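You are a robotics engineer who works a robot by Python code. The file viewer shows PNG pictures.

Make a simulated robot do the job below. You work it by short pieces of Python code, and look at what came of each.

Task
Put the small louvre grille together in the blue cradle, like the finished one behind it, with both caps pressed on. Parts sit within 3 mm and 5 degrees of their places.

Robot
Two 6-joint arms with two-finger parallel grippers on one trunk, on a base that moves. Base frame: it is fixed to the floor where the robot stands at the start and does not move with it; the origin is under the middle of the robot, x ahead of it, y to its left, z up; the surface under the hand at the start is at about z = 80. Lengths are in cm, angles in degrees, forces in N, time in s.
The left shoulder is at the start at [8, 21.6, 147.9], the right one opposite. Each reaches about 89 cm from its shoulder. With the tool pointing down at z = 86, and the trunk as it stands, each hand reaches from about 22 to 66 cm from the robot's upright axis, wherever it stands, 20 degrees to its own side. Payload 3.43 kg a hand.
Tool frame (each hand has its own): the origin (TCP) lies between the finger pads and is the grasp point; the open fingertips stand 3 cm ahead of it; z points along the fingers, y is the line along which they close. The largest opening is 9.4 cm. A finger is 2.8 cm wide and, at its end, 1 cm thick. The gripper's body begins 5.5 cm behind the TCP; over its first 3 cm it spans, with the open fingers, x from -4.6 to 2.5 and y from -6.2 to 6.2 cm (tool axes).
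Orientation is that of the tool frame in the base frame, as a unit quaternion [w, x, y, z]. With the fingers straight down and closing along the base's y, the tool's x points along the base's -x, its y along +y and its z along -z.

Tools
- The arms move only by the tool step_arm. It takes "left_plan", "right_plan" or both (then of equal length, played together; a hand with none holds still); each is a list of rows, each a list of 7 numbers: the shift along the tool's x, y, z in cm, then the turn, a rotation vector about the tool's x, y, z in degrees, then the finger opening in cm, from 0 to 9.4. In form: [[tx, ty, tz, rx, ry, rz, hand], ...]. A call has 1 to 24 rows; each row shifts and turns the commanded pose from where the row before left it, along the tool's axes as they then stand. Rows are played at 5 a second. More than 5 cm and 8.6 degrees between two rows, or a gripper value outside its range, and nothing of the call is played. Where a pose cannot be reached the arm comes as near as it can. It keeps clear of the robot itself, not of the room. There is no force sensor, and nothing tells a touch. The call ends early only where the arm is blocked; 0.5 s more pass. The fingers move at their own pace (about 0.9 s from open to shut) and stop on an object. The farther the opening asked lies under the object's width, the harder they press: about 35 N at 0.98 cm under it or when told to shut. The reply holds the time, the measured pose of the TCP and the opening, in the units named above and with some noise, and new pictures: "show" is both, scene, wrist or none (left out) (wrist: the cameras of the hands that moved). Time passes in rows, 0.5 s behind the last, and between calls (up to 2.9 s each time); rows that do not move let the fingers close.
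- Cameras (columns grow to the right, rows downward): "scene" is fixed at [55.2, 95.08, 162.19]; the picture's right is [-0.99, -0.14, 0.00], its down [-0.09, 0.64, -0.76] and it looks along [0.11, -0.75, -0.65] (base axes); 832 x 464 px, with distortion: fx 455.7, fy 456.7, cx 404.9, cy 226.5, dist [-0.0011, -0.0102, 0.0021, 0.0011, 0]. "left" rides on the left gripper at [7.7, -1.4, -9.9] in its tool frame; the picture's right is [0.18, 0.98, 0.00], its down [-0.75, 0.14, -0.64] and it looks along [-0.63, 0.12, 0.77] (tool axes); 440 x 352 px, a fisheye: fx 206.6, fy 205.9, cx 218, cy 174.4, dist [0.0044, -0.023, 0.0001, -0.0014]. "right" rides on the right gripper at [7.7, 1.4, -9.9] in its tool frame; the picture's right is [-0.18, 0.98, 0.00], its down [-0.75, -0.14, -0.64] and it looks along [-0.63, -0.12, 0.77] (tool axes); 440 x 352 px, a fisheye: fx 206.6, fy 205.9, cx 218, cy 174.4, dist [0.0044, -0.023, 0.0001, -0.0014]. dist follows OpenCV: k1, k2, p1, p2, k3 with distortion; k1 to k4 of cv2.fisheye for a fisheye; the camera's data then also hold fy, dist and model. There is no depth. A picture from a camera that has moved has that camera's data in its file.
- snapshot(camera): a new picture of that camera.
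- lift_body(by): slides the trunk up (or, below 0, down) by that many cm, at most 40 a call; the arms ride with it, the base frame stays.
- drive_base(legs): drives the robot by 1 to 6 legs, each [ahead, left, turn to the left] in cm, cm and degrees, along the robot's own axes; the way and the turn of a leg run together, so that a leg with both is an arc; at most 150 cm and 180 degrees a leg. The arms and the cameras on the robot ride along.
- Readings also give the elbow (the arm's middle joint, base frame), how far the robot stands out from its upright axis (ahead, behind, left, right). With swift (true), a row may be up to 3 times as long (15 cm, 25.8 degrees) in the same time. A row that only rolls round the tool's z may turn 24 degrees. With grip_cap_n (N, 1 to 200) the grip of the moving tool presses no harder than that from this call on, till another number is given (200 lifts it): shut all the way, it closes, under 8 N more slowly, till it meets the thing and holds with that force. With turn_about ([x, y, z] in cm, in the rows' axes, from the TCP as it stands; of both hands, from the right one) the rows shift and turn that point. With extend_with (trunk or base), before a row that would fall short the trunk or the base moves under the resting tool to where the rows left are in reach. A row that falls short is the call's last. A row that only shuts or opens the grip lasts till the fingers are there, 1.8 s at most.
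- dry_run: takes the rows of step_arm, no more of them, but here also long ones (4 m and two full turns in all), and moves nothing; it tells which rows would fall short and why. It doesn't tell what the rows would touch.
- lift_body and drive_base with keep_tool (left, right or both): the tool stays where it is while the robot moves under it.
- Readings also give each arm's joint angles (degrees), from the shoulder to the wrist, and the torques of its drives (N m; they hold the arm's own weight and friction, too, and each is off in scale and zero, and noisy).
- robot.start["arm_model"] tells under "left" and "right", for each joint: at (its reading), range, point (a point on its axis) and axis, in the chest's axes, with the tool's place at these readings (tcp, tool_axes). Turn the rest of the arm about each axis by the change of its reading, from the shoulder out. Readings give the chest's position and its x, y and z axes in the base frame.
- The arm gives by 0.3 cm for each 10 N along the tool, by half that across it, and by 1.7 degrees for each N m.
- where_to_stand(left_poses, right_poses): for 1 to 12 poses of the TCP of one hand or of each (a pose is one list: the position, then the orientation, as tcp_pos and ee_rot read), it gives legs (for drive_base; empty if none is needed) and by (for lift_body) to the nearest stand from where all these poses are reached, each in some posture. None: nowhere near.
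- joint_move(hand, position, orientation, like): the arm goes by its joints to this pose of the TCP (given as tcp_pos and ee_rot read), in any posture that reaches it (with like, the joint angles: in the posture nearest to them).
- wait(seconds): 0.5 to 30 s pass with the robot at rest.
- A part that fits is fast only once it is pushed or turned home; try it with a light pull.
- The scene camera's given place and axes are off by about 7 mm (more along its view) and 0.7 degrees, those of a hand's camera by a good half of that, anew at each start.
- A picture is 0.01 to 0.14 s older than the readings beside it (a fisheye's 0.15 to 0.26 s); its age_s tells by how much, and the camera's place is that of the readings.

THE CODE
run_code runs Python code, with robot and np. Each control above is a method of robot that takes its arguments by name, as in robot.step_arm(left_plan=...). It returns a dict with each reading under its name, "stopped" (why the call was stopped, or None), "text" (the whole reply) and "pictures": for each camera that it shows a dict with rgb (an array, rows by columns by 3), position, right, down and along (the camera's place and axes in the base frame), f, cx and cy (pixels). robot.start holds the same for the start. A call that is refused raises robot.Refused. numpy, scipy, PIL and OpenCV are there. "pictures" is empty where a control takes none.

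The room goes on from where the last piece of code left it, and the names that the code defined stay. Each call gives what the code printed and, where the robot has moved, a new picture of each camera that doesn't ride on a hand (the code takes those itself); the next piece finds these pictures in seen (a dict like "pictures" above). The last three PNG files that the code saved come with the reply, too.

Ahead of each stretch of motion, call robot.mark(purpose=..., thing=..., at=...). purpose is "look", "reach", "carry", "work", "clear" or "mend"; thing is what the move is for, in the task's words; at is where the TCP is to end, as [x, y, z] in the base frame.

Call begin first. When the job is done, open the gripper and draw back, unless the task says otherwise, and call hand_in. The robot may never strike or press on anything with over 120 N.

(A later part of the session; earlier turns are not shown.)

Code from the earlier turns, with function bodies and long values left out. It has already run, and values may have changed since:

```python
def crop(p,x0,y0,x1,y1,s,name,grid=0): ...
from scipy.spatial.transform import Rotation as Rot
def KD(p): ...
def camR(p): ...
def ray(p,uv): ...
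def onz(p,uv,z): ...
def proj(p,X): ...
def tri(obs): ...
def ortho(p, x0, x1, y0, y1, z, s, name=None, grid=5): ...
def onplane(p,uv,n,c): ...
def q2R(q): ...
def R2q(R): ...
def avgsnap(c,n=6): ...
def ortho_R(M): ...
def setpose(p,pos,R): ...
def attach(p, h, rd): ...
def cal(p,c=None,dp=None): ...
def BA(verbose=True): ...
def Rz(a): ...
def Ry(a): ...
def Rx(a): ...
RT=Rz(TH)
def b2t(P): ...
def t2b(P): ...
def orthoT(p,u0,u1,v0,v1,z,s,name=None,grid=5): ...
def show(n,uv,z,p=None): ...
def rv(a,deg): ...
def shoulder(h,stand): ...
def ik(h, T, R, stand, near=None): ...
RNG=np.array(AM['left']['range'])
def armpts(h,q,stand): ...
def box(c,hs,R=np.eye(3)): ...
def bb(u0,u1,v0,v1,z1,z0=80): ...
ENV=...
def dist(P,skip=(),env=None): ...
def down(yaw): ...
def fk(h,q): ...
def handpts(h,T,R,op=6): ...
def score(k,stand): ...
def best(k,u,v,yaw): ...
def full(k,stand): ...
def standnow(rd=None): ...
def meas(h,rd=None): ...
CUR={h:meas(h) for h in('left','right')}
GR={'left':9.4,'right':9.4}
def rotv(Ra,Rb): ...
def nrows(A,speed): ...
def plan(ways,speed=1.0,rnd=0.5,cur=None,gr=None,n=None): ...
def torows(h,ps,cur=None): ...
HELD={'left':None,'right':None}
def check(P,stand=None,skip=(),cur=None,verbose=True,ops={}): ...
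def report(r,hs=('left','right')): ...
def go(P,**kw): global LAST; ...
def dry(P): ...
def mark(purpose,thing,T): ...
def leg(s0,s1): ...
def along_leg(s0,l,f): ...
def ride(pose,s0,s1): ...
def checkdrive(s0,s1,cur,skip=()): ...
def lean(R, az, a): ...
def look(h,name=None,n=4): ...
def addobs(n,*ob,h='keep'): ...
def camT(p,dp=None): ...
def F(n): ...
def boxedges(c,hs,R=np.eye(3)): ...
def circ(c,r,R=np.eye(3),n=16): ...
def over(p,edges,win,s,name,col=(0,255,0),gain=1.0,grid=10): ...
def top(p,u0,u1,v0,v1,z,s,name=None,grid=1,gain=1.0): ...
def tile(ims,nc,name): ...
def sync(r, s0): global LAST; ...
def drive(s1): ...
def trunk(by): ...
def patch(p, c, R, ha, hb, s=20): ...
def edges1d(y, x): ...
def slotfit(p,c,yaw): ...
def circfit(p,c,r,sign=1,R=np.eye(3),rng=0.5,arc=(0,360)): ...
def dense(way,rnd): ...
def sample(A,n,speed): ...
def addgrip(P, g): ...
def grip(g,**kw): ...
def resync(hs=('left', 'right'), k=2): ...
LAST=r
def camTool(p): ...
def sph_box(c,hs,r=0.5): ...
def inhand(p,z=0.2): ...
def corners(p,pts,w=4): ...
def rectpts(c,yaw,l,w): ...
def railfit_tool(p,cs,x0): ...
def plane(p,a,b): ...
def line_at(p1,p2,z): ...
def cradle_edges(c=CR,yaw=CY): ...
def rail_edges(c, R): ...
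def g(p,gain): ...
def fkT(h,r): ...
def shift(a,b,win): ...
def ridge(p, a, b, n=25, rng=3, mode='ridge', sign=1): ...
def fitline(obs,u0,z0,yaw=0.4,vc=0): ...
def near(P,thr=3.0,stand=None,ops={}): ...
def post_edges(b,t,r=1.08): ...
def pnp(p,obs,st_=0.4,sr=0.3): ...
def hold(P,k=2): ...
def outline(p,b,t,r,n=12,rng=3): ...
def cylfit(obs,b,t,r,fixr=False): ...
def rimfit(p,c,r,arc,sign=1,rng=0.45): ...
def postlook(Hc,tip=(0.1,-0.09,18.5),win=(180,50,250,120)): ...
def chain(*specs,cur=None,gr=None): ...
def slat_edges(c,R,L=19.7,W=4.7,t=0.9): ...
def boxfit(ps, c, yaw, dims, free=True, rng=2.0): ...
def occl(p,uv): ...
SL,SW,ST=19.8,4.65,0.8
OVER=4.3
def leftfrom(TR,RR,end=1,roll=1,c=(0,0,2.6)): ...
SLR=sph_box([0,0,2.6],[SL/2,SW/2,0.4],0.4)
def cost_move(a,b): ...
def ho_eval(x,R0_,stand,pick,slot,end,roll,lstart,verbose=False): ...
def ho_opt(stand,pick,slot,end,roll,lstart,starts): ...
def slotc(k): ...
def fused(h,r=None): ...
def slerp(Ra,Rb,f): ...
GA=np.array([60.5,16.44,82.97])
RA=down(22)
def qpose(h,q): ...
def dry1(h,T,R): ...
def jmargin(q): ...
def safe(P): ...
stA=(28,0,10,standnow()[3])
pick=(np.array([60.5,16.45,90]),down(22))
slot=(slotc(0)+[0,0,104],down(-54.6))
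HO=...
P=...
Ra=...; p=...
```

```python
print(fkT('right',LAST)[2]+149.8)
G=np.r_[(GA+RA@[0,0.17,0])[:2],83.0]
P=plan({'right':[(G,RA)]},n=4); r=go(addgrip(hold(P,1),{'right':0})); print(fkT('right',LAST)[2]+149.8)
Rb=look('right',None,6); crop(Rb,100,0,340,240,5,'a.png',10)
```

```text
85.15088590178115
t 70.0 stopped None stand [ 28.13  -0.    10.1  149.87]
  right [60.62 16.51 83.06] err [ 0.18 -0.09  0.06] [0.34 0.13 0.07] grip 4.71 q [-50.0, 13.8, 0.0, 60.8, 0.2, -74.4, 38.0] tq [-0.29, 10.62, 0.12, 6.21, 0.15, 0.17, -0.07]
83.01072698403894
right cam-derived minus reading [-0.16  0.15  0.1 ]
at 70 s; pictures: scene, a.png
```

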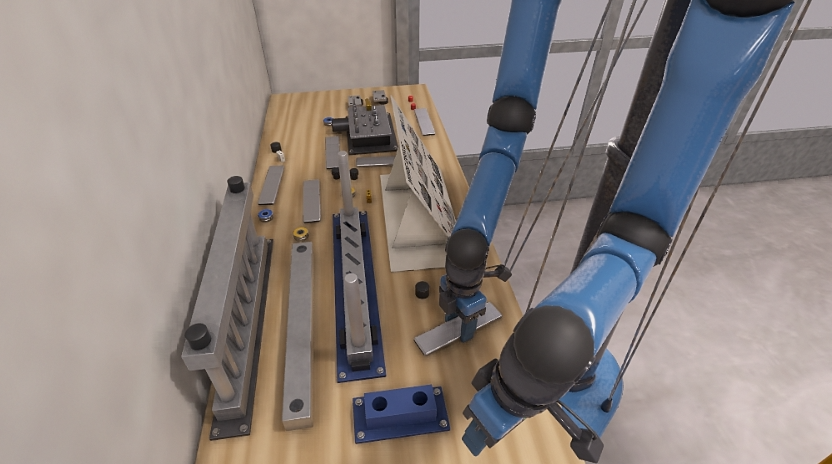

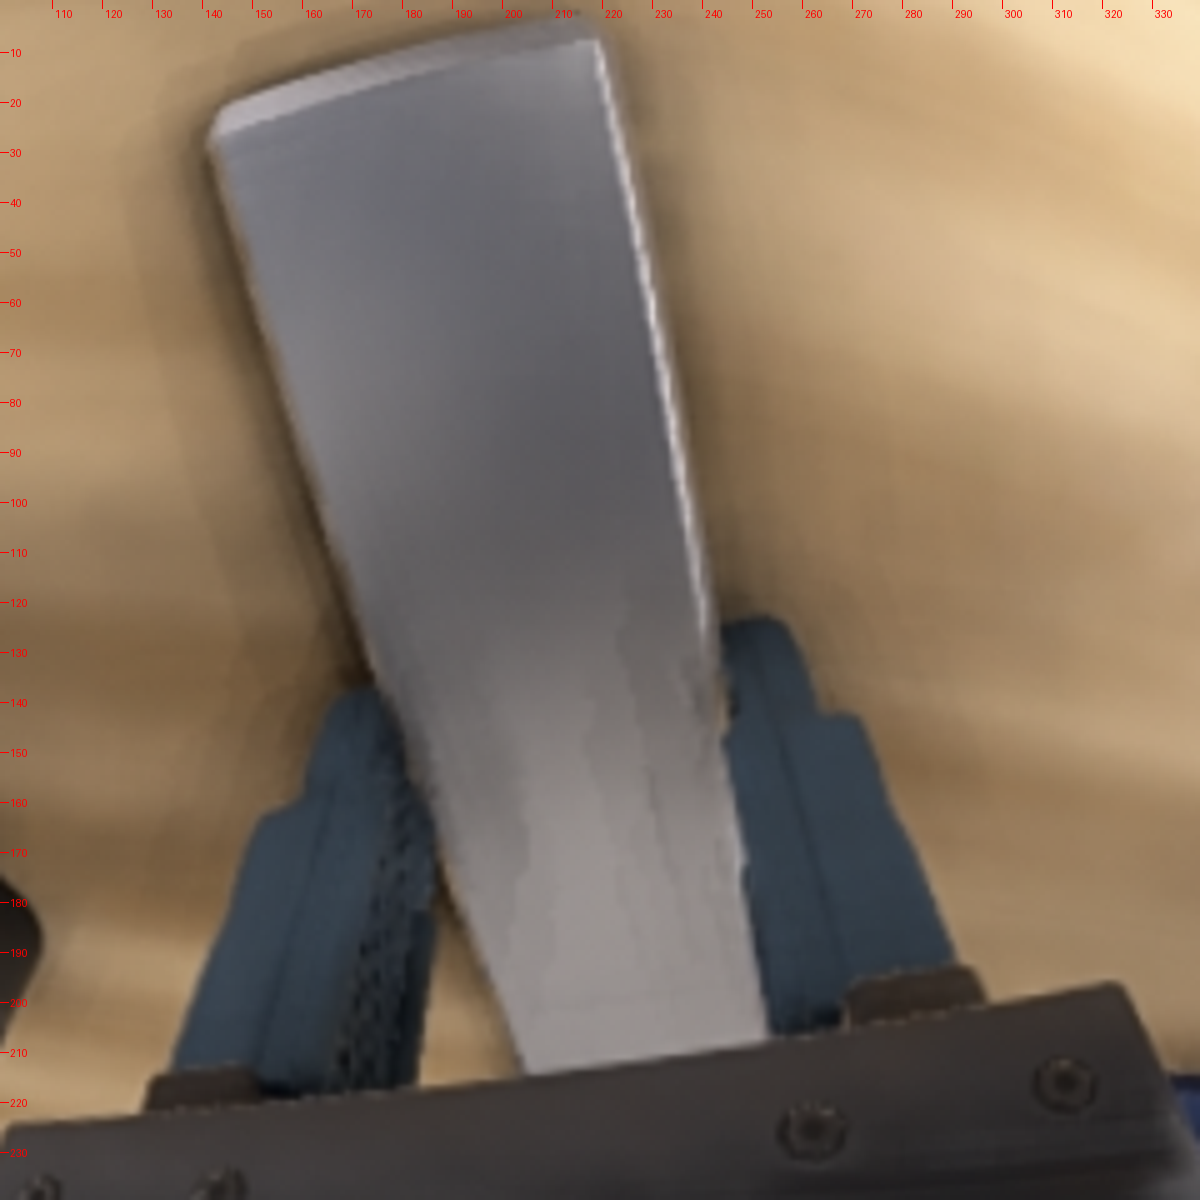

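```python
HELD['right']=SLR
mark('carry','slat',HO[0][0]); r=go(hold(plan({'right':[(CUR['right'][0]+[0,0,5],None)]},speed=0.6),1))
Rc=look('right',None,6); pt=camTool(Rc)
print('in-hand shift',shift(Rb,Rc,(150,3,215,40)))
over(pt,slat_edges([0,0,2.55],np.eye(3),SL,4.72,0.9),(100,0,340,240),5,'a.png')
```

```text
t 71.3 stopped None stand [ 28.16   0.03  10.1  149.86]
  right [60.51 16.5  87.93] err [ 0.08 -0.1  -0.07] [0.22 0.13 0.07] grip 4.71 q [-50.1, 11.0, 0.0, 73.9, 0.2, -84.8, 38.0] tq [-0.17, 11.07, 0.1, 6.85, 0.12, 0.15, -0.06]
right cam-derived minus reading [0.03 0.15 0.09]
Traceback (most recent call last):
  File "code63", line 5, in <module>
    print('in-hand shift',shift(Rb,Rc,(150,3,215,40)))
                          ~~~~~^^^^^^^^^^^^^^^^^^^^^^
  File "code34", line 11, in shift
    W=np.eye(2,3,dtype=np.float32); _,W=cv2.findTransformECC(A,B,W,cv2.MOTION_TRANSLATION,(3,100,1e-5),None,1); return W[:,2]
                                        ~~~~~~~~~~~~~~~~~~~~^^^^^^^^^^^^^^^^^^^^^^^^^^^^^^^^^^^^^^^^^^^^^^^^^^
cv2.error: OpenCV(4.12.0) /io/opencv/modules/video/src/ecc.cpp:589: error: (-7:Iterations do not converge) The algorithm stopped before its convergence. The correlation is going to be minimized. Images may be uncorrelated or non-overlapped in function 'findTransformECC'
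at 71 s; pictures: scene
```

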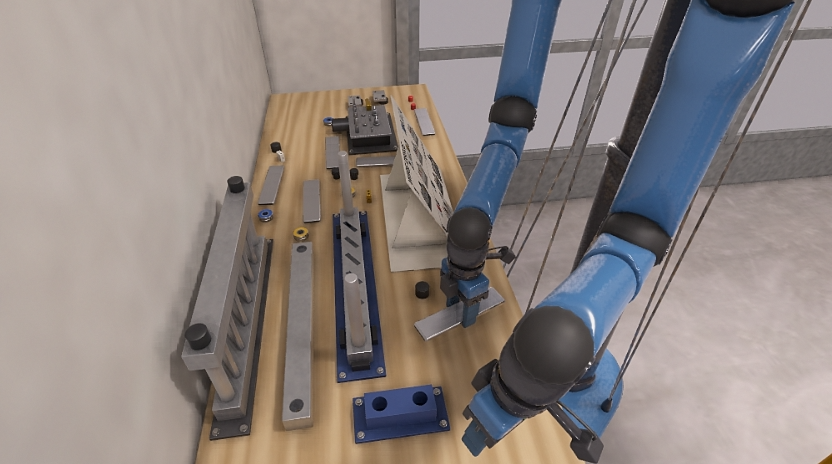

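```python
over(pt,slat_edges([0,0,2.55],np.eye(3),SL,4.72,0.9),(100,0,340,240),5,'a.png')
SW,ST=4.72,0.92
stn=standnow()
def ho_paths(HO,c=(0,0,2.55),back=(2.5,4.0)):
    (TR,RR)=HO[0]; TL,RL=leftfrom(TR,RR,1,1,c)
    return (TR-back[0]*RR[:,0],RR),(TL-back[1]*RL[:,2],RL),(TR,RR),(TL,RL)
# keep the left hand where it has room and let the right bring the slat up to it
preR,preL,hR,hL=ho_paths(HO,back=(5.0,1.0))
T0,R0_=CUR['right']; TLc,RLc=CUR['left']
P=plan({'right':[(T0+[0.5,-0.5,4],slerp(R0_,preR[1],0.08)),([64,13,97],slerp(R0_,preR[1],0.55)),preR],
        'left':[([66,40,107],slerp(RLc,preL[1],0.45)),([66,33,112],slerp(RLc,preL[1],0.8)),preL]},rnd=0.5)
check(P); near(P,4)
try: safe(P); print('ok')
except RuntimeError as e: print(e)
```

```text
left joint (0.5, 'j6', 9) arm (29.6, 'table', 5) hand (15.8, 'postL', 14) held (99,) dq 8 q [   8.   -9.    0.  139.   29. -107.  -22.]
right joint (26.9, 'j6', 2) arm (0.4, 'sheet', 11) hand (-0.1, 'sheet', 12) held (5.8, 'table', 0) dq 7 q [-26. -10.   0.  93.  79. -33.  64.]
rows 17 between arms 9.1
right near {('arm', 'sheet'): (0.4, 11), ('hand', 'sheet'): (-0.1, 12)}
left near {}
ok
at 71 s; pictures: scene, a.png
```

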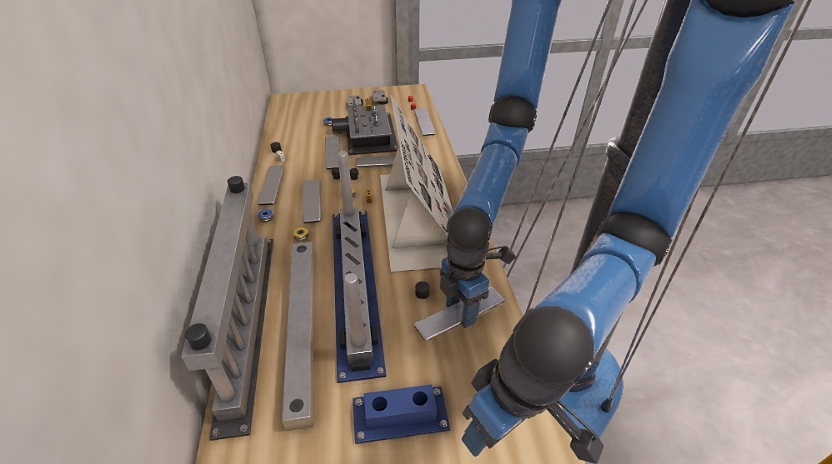

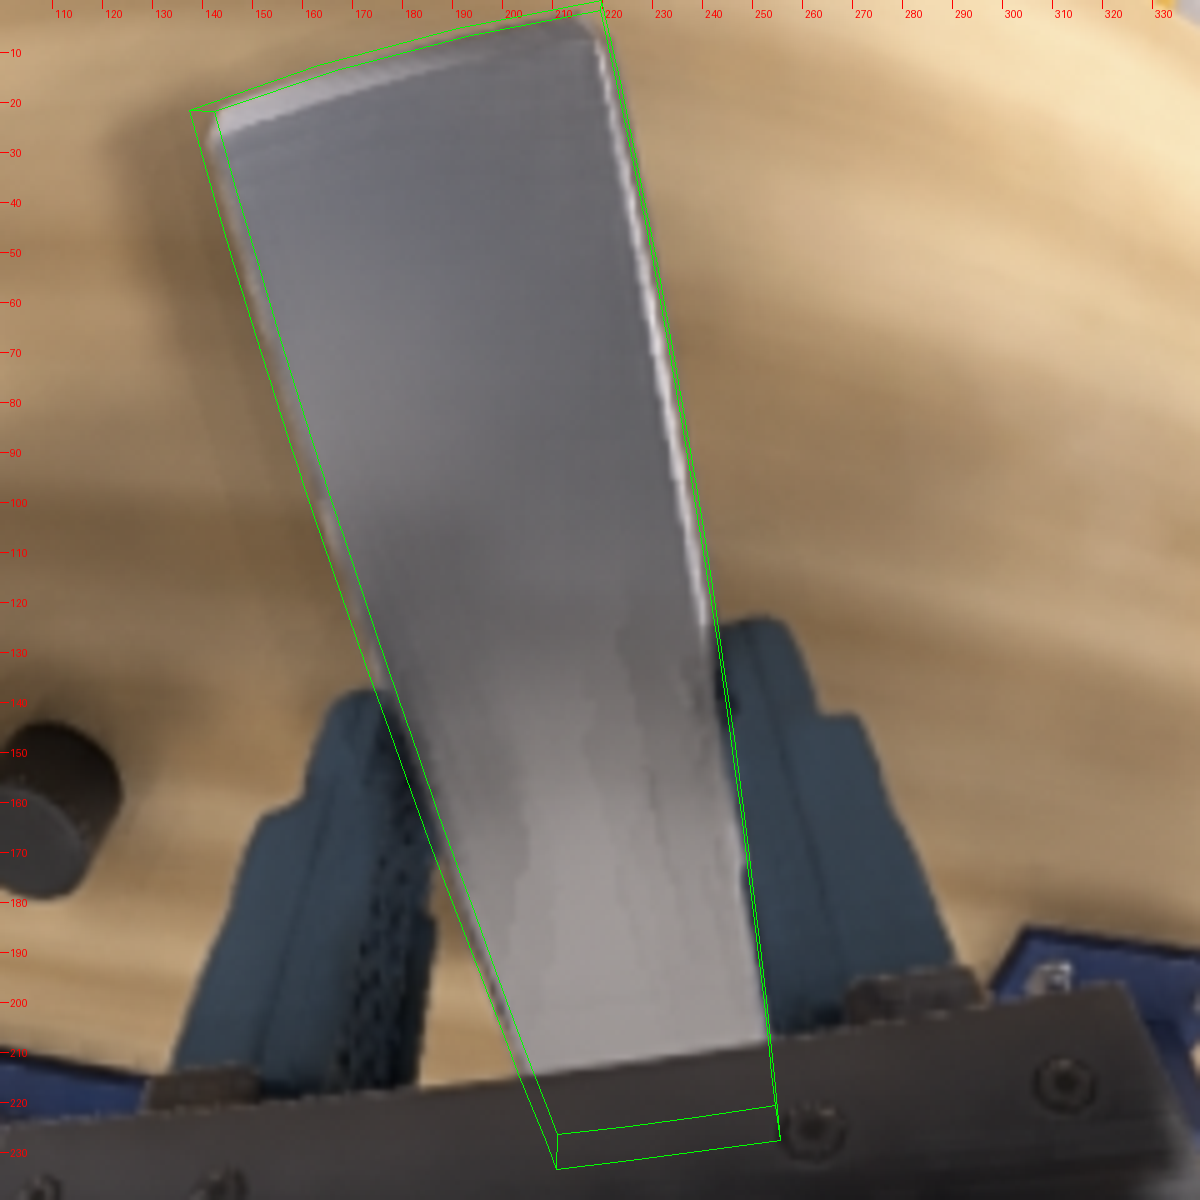

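```python
SLR=sph_box([0,0,2.55],[SL/2,SW/2,0.46],0.46); SLL=sph_box([0,0,3-OVER+SL/2],[SW/2,0.46,SL/2],0.46); HELD['right']=SLR
def pairpen(stand,pR,pL,held=True,em=5,jm=10):
    pen=0; pts=[]; info=[]
    for h,(T,R),op in(('right',pR,6.0),('left',pL,3.2)):
        q=ik(h,T,R,stand)
        if q is None: return 300+np.linalg.norm(T-20.5*R[:,2]-shoulder(h,stand)),None
        m=min(jmargin(q),abs(q[5])-15); a=armpts(h,q,stand); b=handpts(h,T,R,op); d=dist(np.vstack([a,b])); pen+=max(0,jm-m)*1.0+max(0,em-d[0])*5+max(0,abs(q[4])-85)*0.3
        pts.append((a,b)); info.append((h,q.round().tolist(),d))
    if held:
        ds=dist(np.c_[pR[0]+SLR[:,:3]@pR[1].T,SLR[:,3]])[0]; pen+=max(0,em-ds)*5; info.append(ds)
    dd=lambda a,b:(np.linalg.norm(a[:,None,:3]-b[None,:,:3],axis=2)-a[:,None,3]-b[None,:,3]).min()
    da=min(dd(pts[0][0],np.vstack(pts[1])),dd(pts[1][0],pts[0][1])); pen+=max(0,7-da)*3
    return pen,info
def dist(P,skip=(),env=None):
    env=ENV if env is None else env; ks=[k for k in env if k not in skip]
    c=np.array([env[k][0] for k in ks]); hs=np.array([env[k][1] for k in ks]); R=np.array([env[k][2] for k in ks])
    d=np.abs((P[None,:,:3]-c[:,None])@R)-hs[:,None]
    dd=(np.linalg.norm(np.maximum(d,0),axis=2)+np.minimum(d.max(2),0)-P[None,:,3]).min(1); i=dd.argmin()
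    return (round(float(dd[i]),2),ks[i])
def ho_eval(x,R0_,stand,pick,slot,end,roll,lstart,verbose=False):
    TR=x[:3]; RR=Rot.from_rotvec(np.radians(x[3:]*2)).as_matrix()@R0_
    pR,pL,hR,hL=ho_paths(((TR,RR),None),back=BACK)
    c=cost_move(pick,hR)+cost_move(hL,slot)+0.3*cost_move(hL,lstart)
    p1,i1=pairpen(stand,hR,hL); p2,i2=pairpen(stand,pR,pL,jm=7)
    p3,i3=pairpen(stand,(TR-3*RR[:,2],RR),hL,held=False,jm=5,em=4)
    if verbose: print(' cost %.1f pen %.1f %.1f %.1f'%(c,p1,p2,p3),'TR',TR,'zR',RR[:,2],'xR',RR[:,0],'TL',hL[0],'xL',hL[1][:,0],'\n  ',i1,'\n  ',i2); return hR,hL
    return c+p1+p2+p3
BACK=(2.0,3.8)
f,HO=ho_opt(stn,CUR['right'],slot,1,1,CUR['left'],[(HO[0][0]+[0,4,-3],HO[0][1]),([68,22,98],Rz(-10)@Rx(70)@down(-90)),([66,20,96],Rz(-20)@Rx(60)@down(-90))])
preR,preL,hR,hL=ho_paths(HO,back=BACK)
def mids(a,b,offs):
    return [(a[0]+(b[0]-a[0])*f+np.array(o),slerp(a[1],b[1],fr)) for f,fr,o in offs]+[b]
P=plan({'right':mids(CUR['right'],preR,[(0.3,0.15,[0,0,1]),(0.7,0.6,[-1,1,1])]),'left':mids(CUR['left'],preL,[(0.5,0.5,[3,1,0])])},rnd=0.5)
check(P); near(P,4)
try: safe(P); print('ok')
except RuntimeError as e: print(e)
```

```text
cost 22.9 pen 0.0 0.0 0.0 TR [ 70.11  28.44 102.42] zR [ 0.28  0.93 -0.25] xR [-0.51  0.37  0.78] TL [ 66.42  33.95 108.46] xL [-0.81  0.09 -0.58] 
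   [('right', [-40.0, 5.0, 0.0, 80.0, 66.0, -25.0, 73.0], (6.43, 'sheet')), ('left', [28.0, -6.0, 0.0, 122.0, 38.0, -101.0, -37.0], (16.07, 'postL')), 6.14] 
   [('right', [-38.0, 6.0, 0.0, 76.0, 73.0, -26.0, 65.0], (5.0, 'sheet')), ('left', [33.0, -4.0, 0.0, 127.0, 40.0, -108.0, -37.0], (19.3, 'postL')), 5.0]
left joint (4.1, 'j6', 8) arm (29.68, 'table', 9) hand (18.51, 'holder', 1) held (99,) dq 6 q [  33.   -4.    0.  127.   40. -108.  -37.]
right joint (29.5, 'j6', 1) arm (4.55, 'sheet', 12) hand (5.62, 'table', 0) held (4.87, 'postL', 12) dq 7 q [-38.   6.   0.  76.  73. -26.  65.]
rows 16 between arms 9.0
right near {}
left near {}
ok
at 71 s; pictures: scene
```

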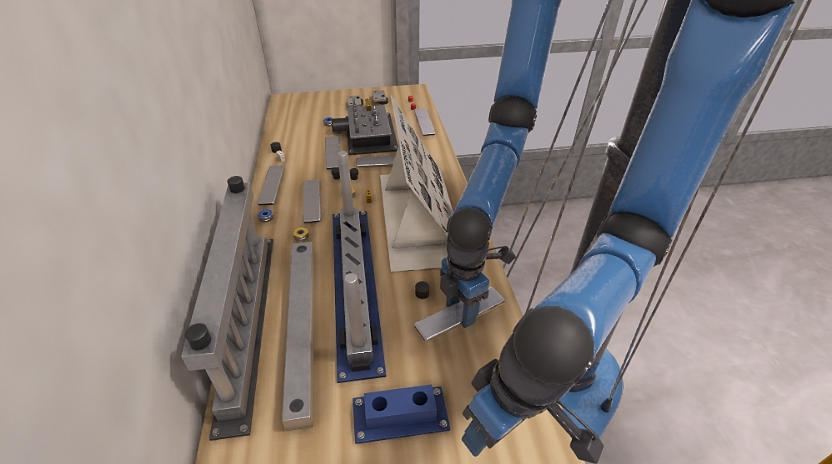

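```python
def cross(P):
    n=len(next(iter(P.values()))); o=[]
    for i in range(n):
        ps={h:(P[h][i] if h in P else CUR[h]+(GR[h],)) for h in CUR}; m=99
        for h,k in(('left','right'),('right','left')):
            if HELD[h] is None: continue
            a=np.c_[ps[h][0]+HELD[h][:,:3]@ps[h][1].T,HELD[h][:,3]]; b=handpts(k,*ps[k]); q=ik(k,ps[k][0],ps[k][1],standnow())
            if q is not None: b=np.vstack([b,armpts(k,q,standnow())])
            m=min(m,(np.linalg.norm(a[:,None,:3]-b[None,:,:3],axis=2)-a[:,None,3]-b[None,:,3]).min())
        o.append(round(float(m),1))
    print('held part to other hand',o); return min(o)
if cross(P)>1.0:
    mark('carry','slat',hR[0]); r=go(hold(P,2))
    Lc=look('left',None,6); Rc=look('right',None,6)
    def slatpose_R(pR,c=(-0.1,0,2.55)):
        T,R=b2t(pR['T']),RT.T@pR['R']; return T+R@np.array(c),R
    c,R=slatpose_R(Rc); E=slat_edges(c,R,SL,SW,ST)
    TLm,RLm=b2t(Lc['T']),RT.T@Lc['R']; print('slat end in left axes',(c+R[:,0]*SL/2-TLm)@RLm,'axis',-R[:,0]@RLm)
    Ef=[e+((255,0,0),) for s_ in(-1,1) for e in boxedges(TLm+RLm@[0,s_*2.1,1.5],[1.4,0.5,1.5],RLm)]
    a=over(camT(Lc),E+Ef,(130,20,300,220),5,'t.png'); b=over(camT(Rc),E+Ef,(100,0,280,200),5,'t.png'); tile([a,b],2,'a.png')
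```

```text
held part to other hand [27.4, 26.1, 23.6, 21.9, 20.4, 18.6, 16.5, 14.2, 11.2, 8.3, 5.4, 3.0, 1.6, 1.8, 2.2, 2.4]
t 75.7 stopped None stand [ 28.14   0.01  10.1  149.87]
  right [ 71.07  27.77 100.89] err [-0.07  0.05  0.03] [-0.18  0.06  0.1 ] grip 4.71 q [-37.9, 6.0, 0.0, 76.1, 72.4, -25.8, 66.1] tq [0.2, 10.86, 0.09, 8.02, 0.66, 0.26, -0.03]
  left [ 64.57  35.26 111.58] err [ 0.1  -0.07  0.16] [-0.02  0.12  0.01] grip 3.25 q [32.5, -4.1, 0.0, 127.0, 40.3, -108.4, -36.2] tq [0.21, 6.73, -1.16, 5.89, 0.57, 0.52, 0.1]
left cam-derived minus reading [-0.07 -0.06 -0.06]
right cam-derived minus reading [ 0.11 -0.24  0.2 ]
slat end in left axes [0.06 0.03 4.55] axis [-0. -0.  1.]
at 76 s; pictures: scene, t.png, a.png
```

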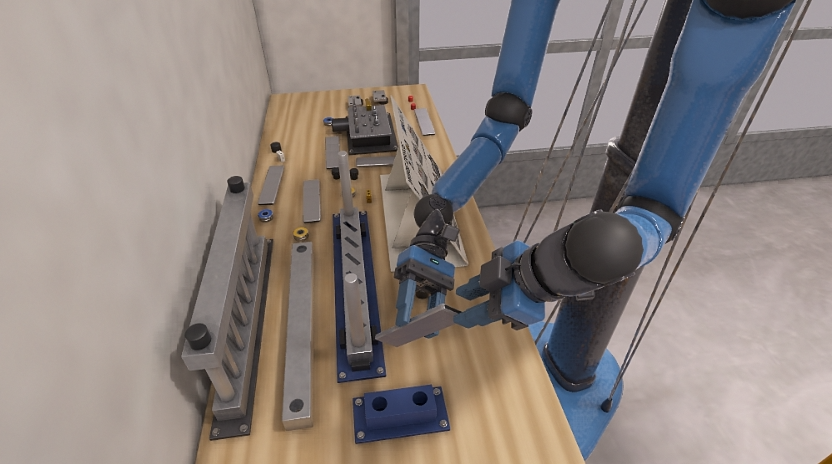

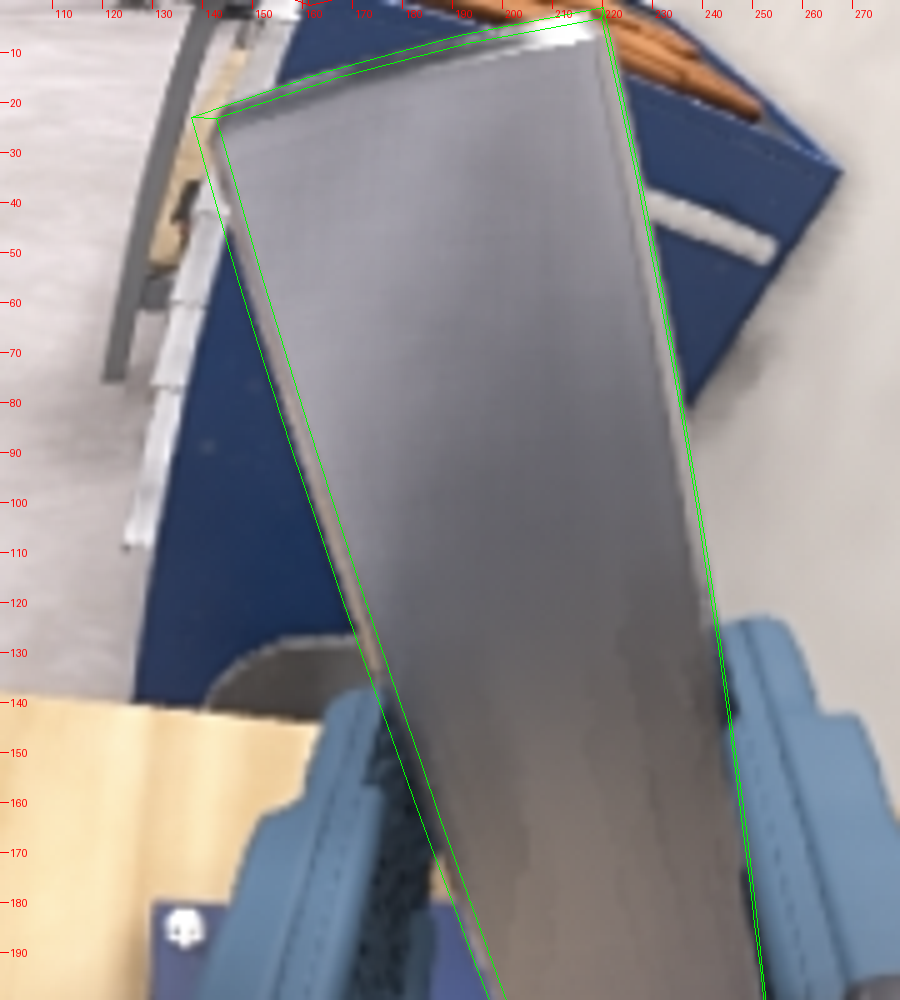

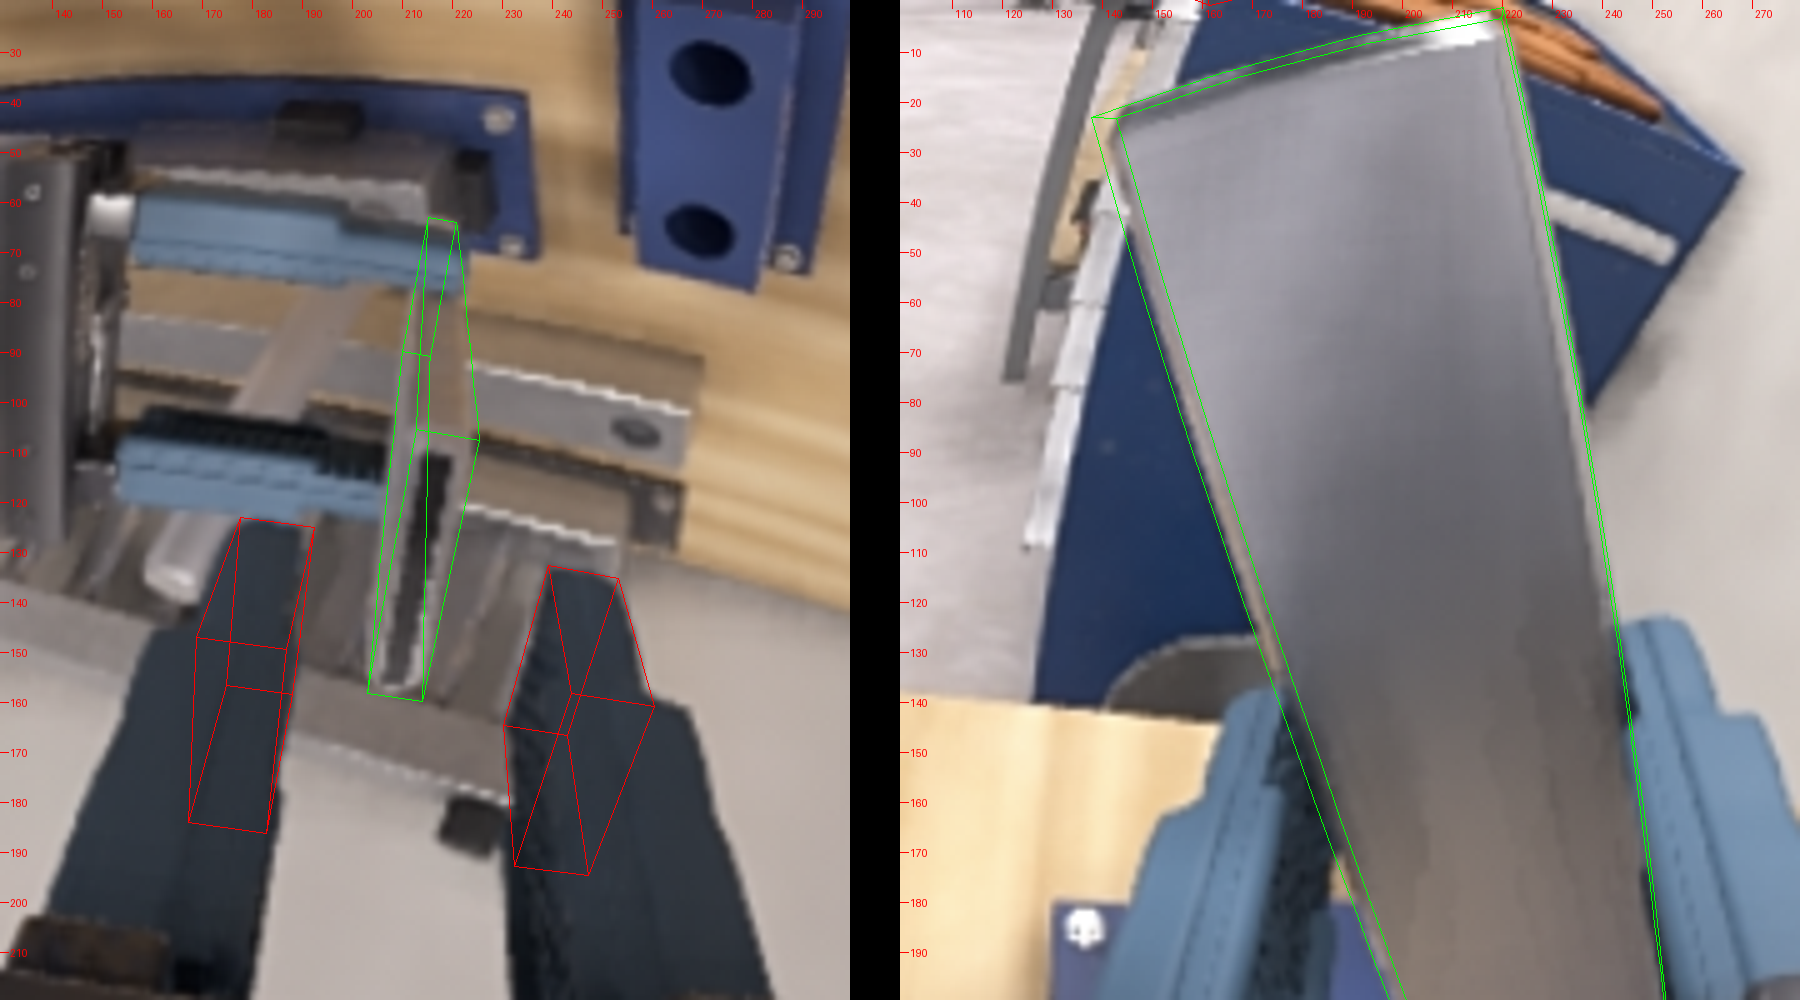

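```python
P=plan({'right':[hR],'left':[hL]},n=4); safe(P)
mark('reach','slat',hL[0]); r=go(addgrip(hold(P,1),{'left':0}))
Lc=look('left',None,6); Rc=look('right',None,6)
def slatL(c=(0,0,0),ry=0): return slat_edges(np.array(c)+Ry(ry)@[0,0,3-OVER+SL/2],Ry(ry)@np.array([[0,1,0],[0,0,1],[1,0,0.]]),SL,SW,ST)
a=over(camTool(Lc),slatL(),(160,50,270,230),6,'t.png'); b=over(camTool(Rc),slat_edges([-0.1,0,2.55],np.eye(3),SL,SW,ST),(100,0,280,200),5,'t.png'); tile([a,b],2,'a.png')
```

```text
t 77.6 stopped None stand [ 28.14   0.01  10.1  149.87]
  right [ 70.28  28.26 102.52] err [ 0.17 -0.18  0.1 ] [ 0.3  -0.09  0.03] grip 4.71 q [-39.7, 5.3, 0.0, 79.7, 66.5, -25.0, 73.1] tq [-0.16, 10.02, 0.23, 8.32, 0.68, 0.51, -0.06]
  left [ 66.4   33.9  108.59] err [-0.02 -0.04  0.13] [-0.02  0.12  0.01] grip 1.37 q [28.2, -5.3, 0.0, 122.4, 37.9, -101.5, -37.0] tq [0.64, 6.67, -0.97, 6.56, 0.46, 0.53, 0.1]
left cam-derived minus reading [ 0.1  -0.13  0.04]
right cam-derived minus reading [0.01 0.19 0.18]
at 78 s; pictures: scene, t.png, a.png
```

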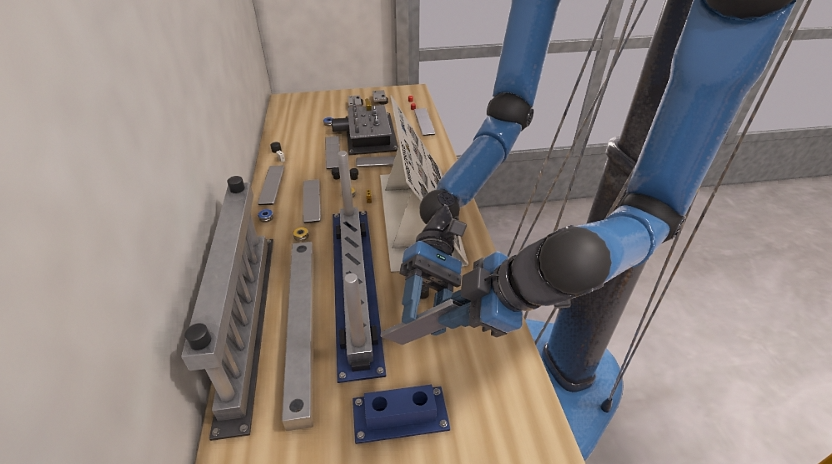

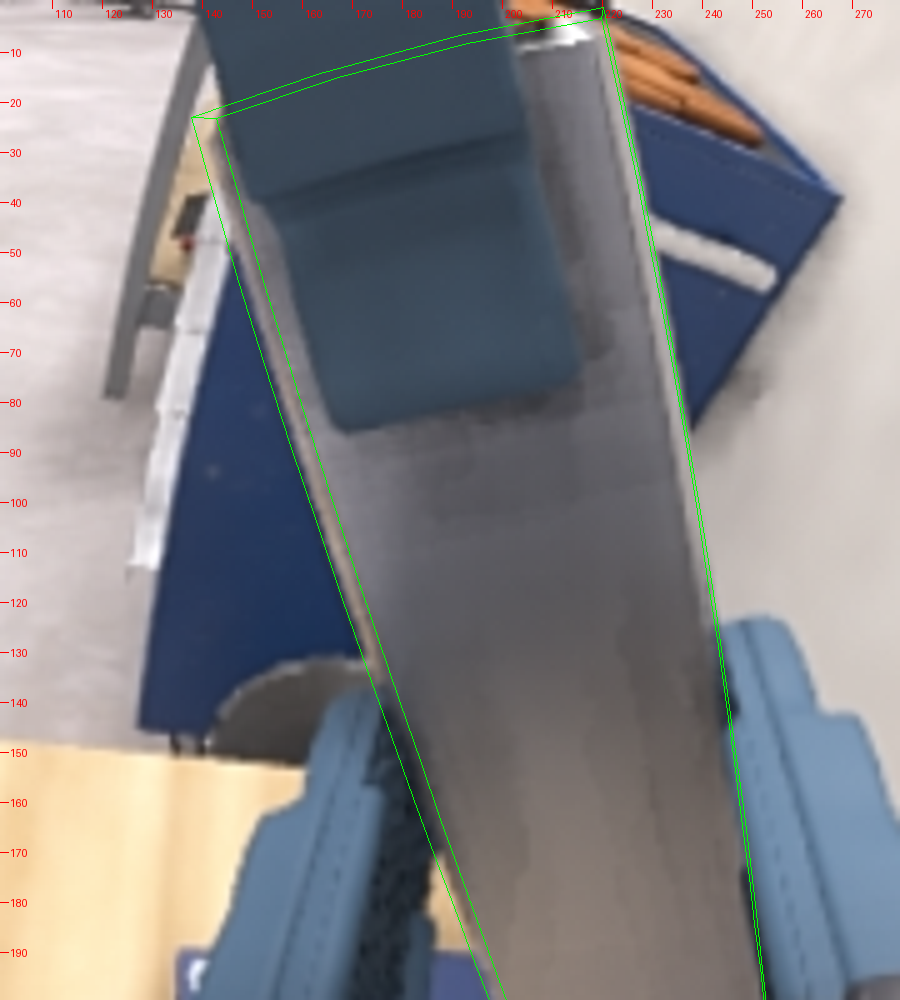

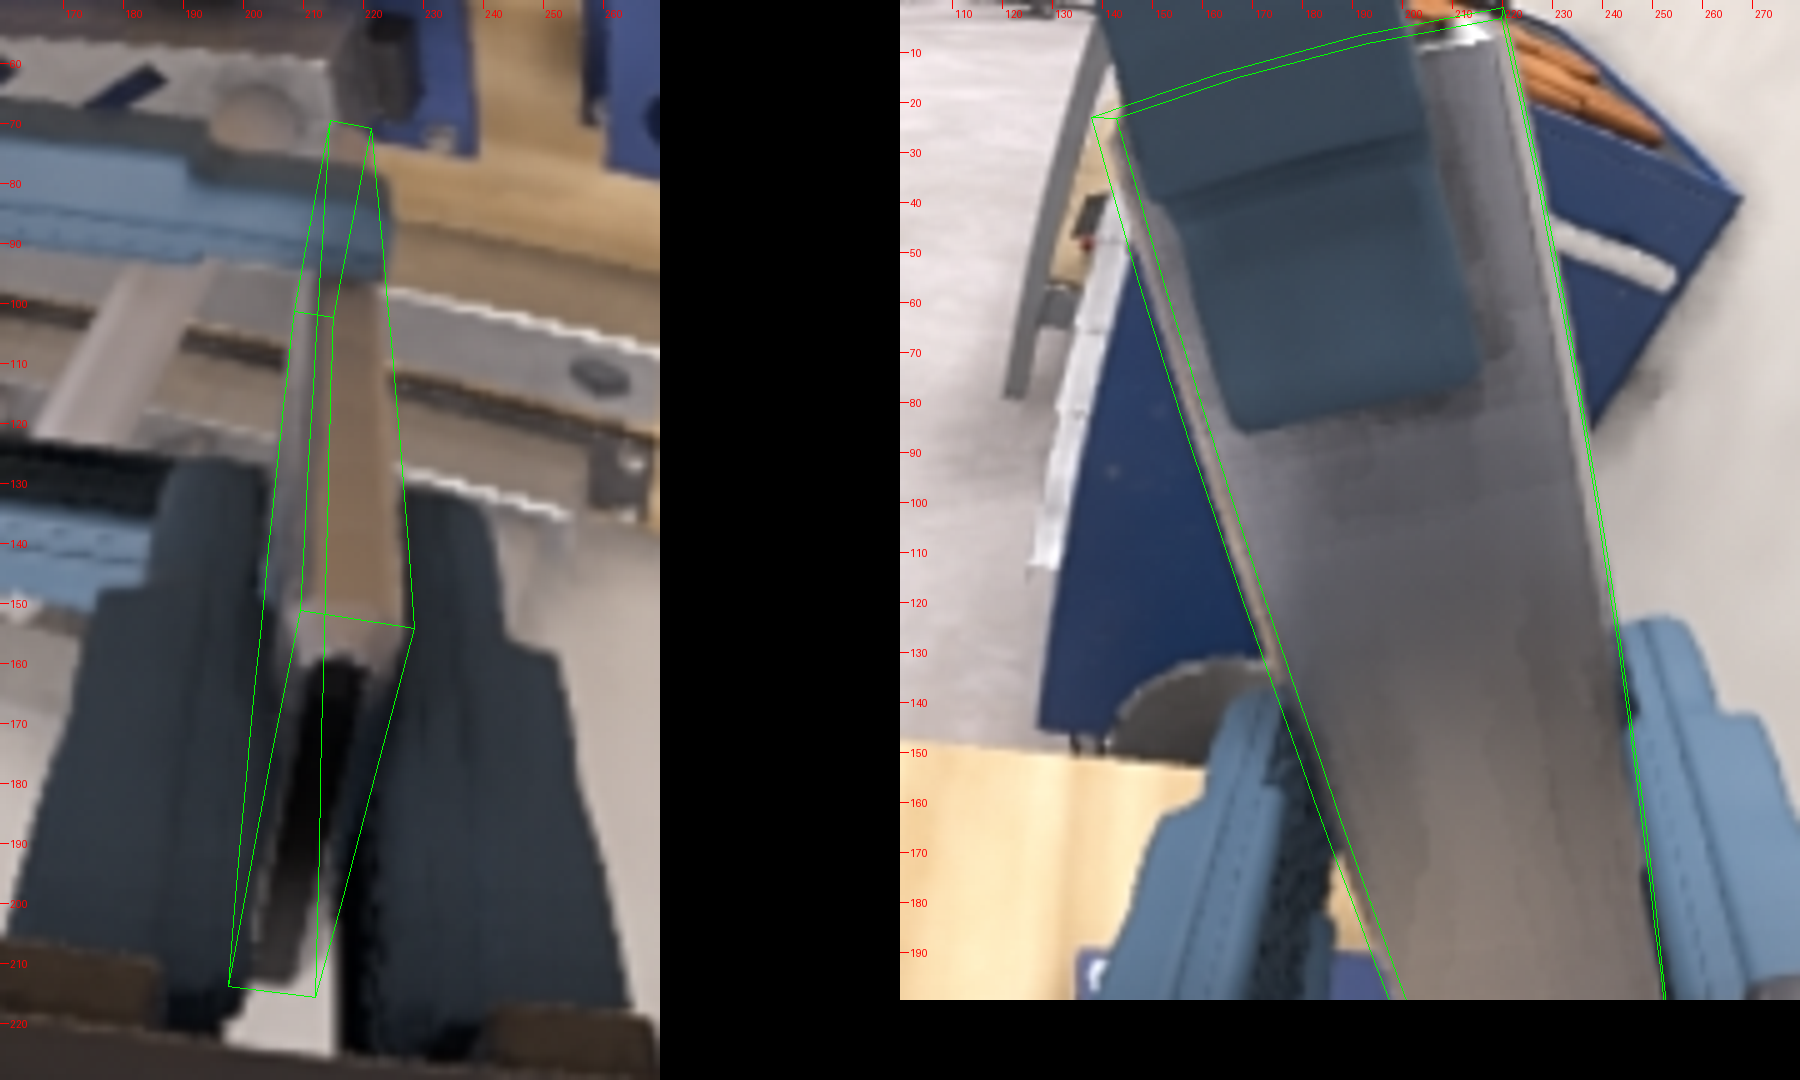

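```python
r=go({'left':[CUR['left']+(0,)]*3})
Ld=look('left',None,6); pt=camTool(Ld); w=r['left_grip_width']
Ef=[e+((255,0,0),) for s_ in(-1,1) for e in boxedges([0,s_*(w/2+0.5),0],[1.4,0.5,3])]
a=over(camTool(Lc),[],(170,110,260,230),9,'t.png',gain=1.8); b=over(pt,Ef,(170,110,260,230),9,'t.png',gain=1.8); tile([a,b],2,'a.png')
```

```text
t 78.3 stopped None stand [ 28.14   0.01  10.1  149.87]
  left [ 66.4   33.9  108.59] err [-0.02 -0.04  0.13] [-0.02  0.12  0.01] grip 1.37 q [28.2, -5.3, 0.0, 122.4, 37.9, -101.5, -37.0] tq [0.46, 7.02, -1.01, 6.56, 0.53, 0.57, 0.12]
left cam-derived minus reading [ 0.1  -0.13  0.04]
at 78 s; pictures: scene, t.png, a.png
```

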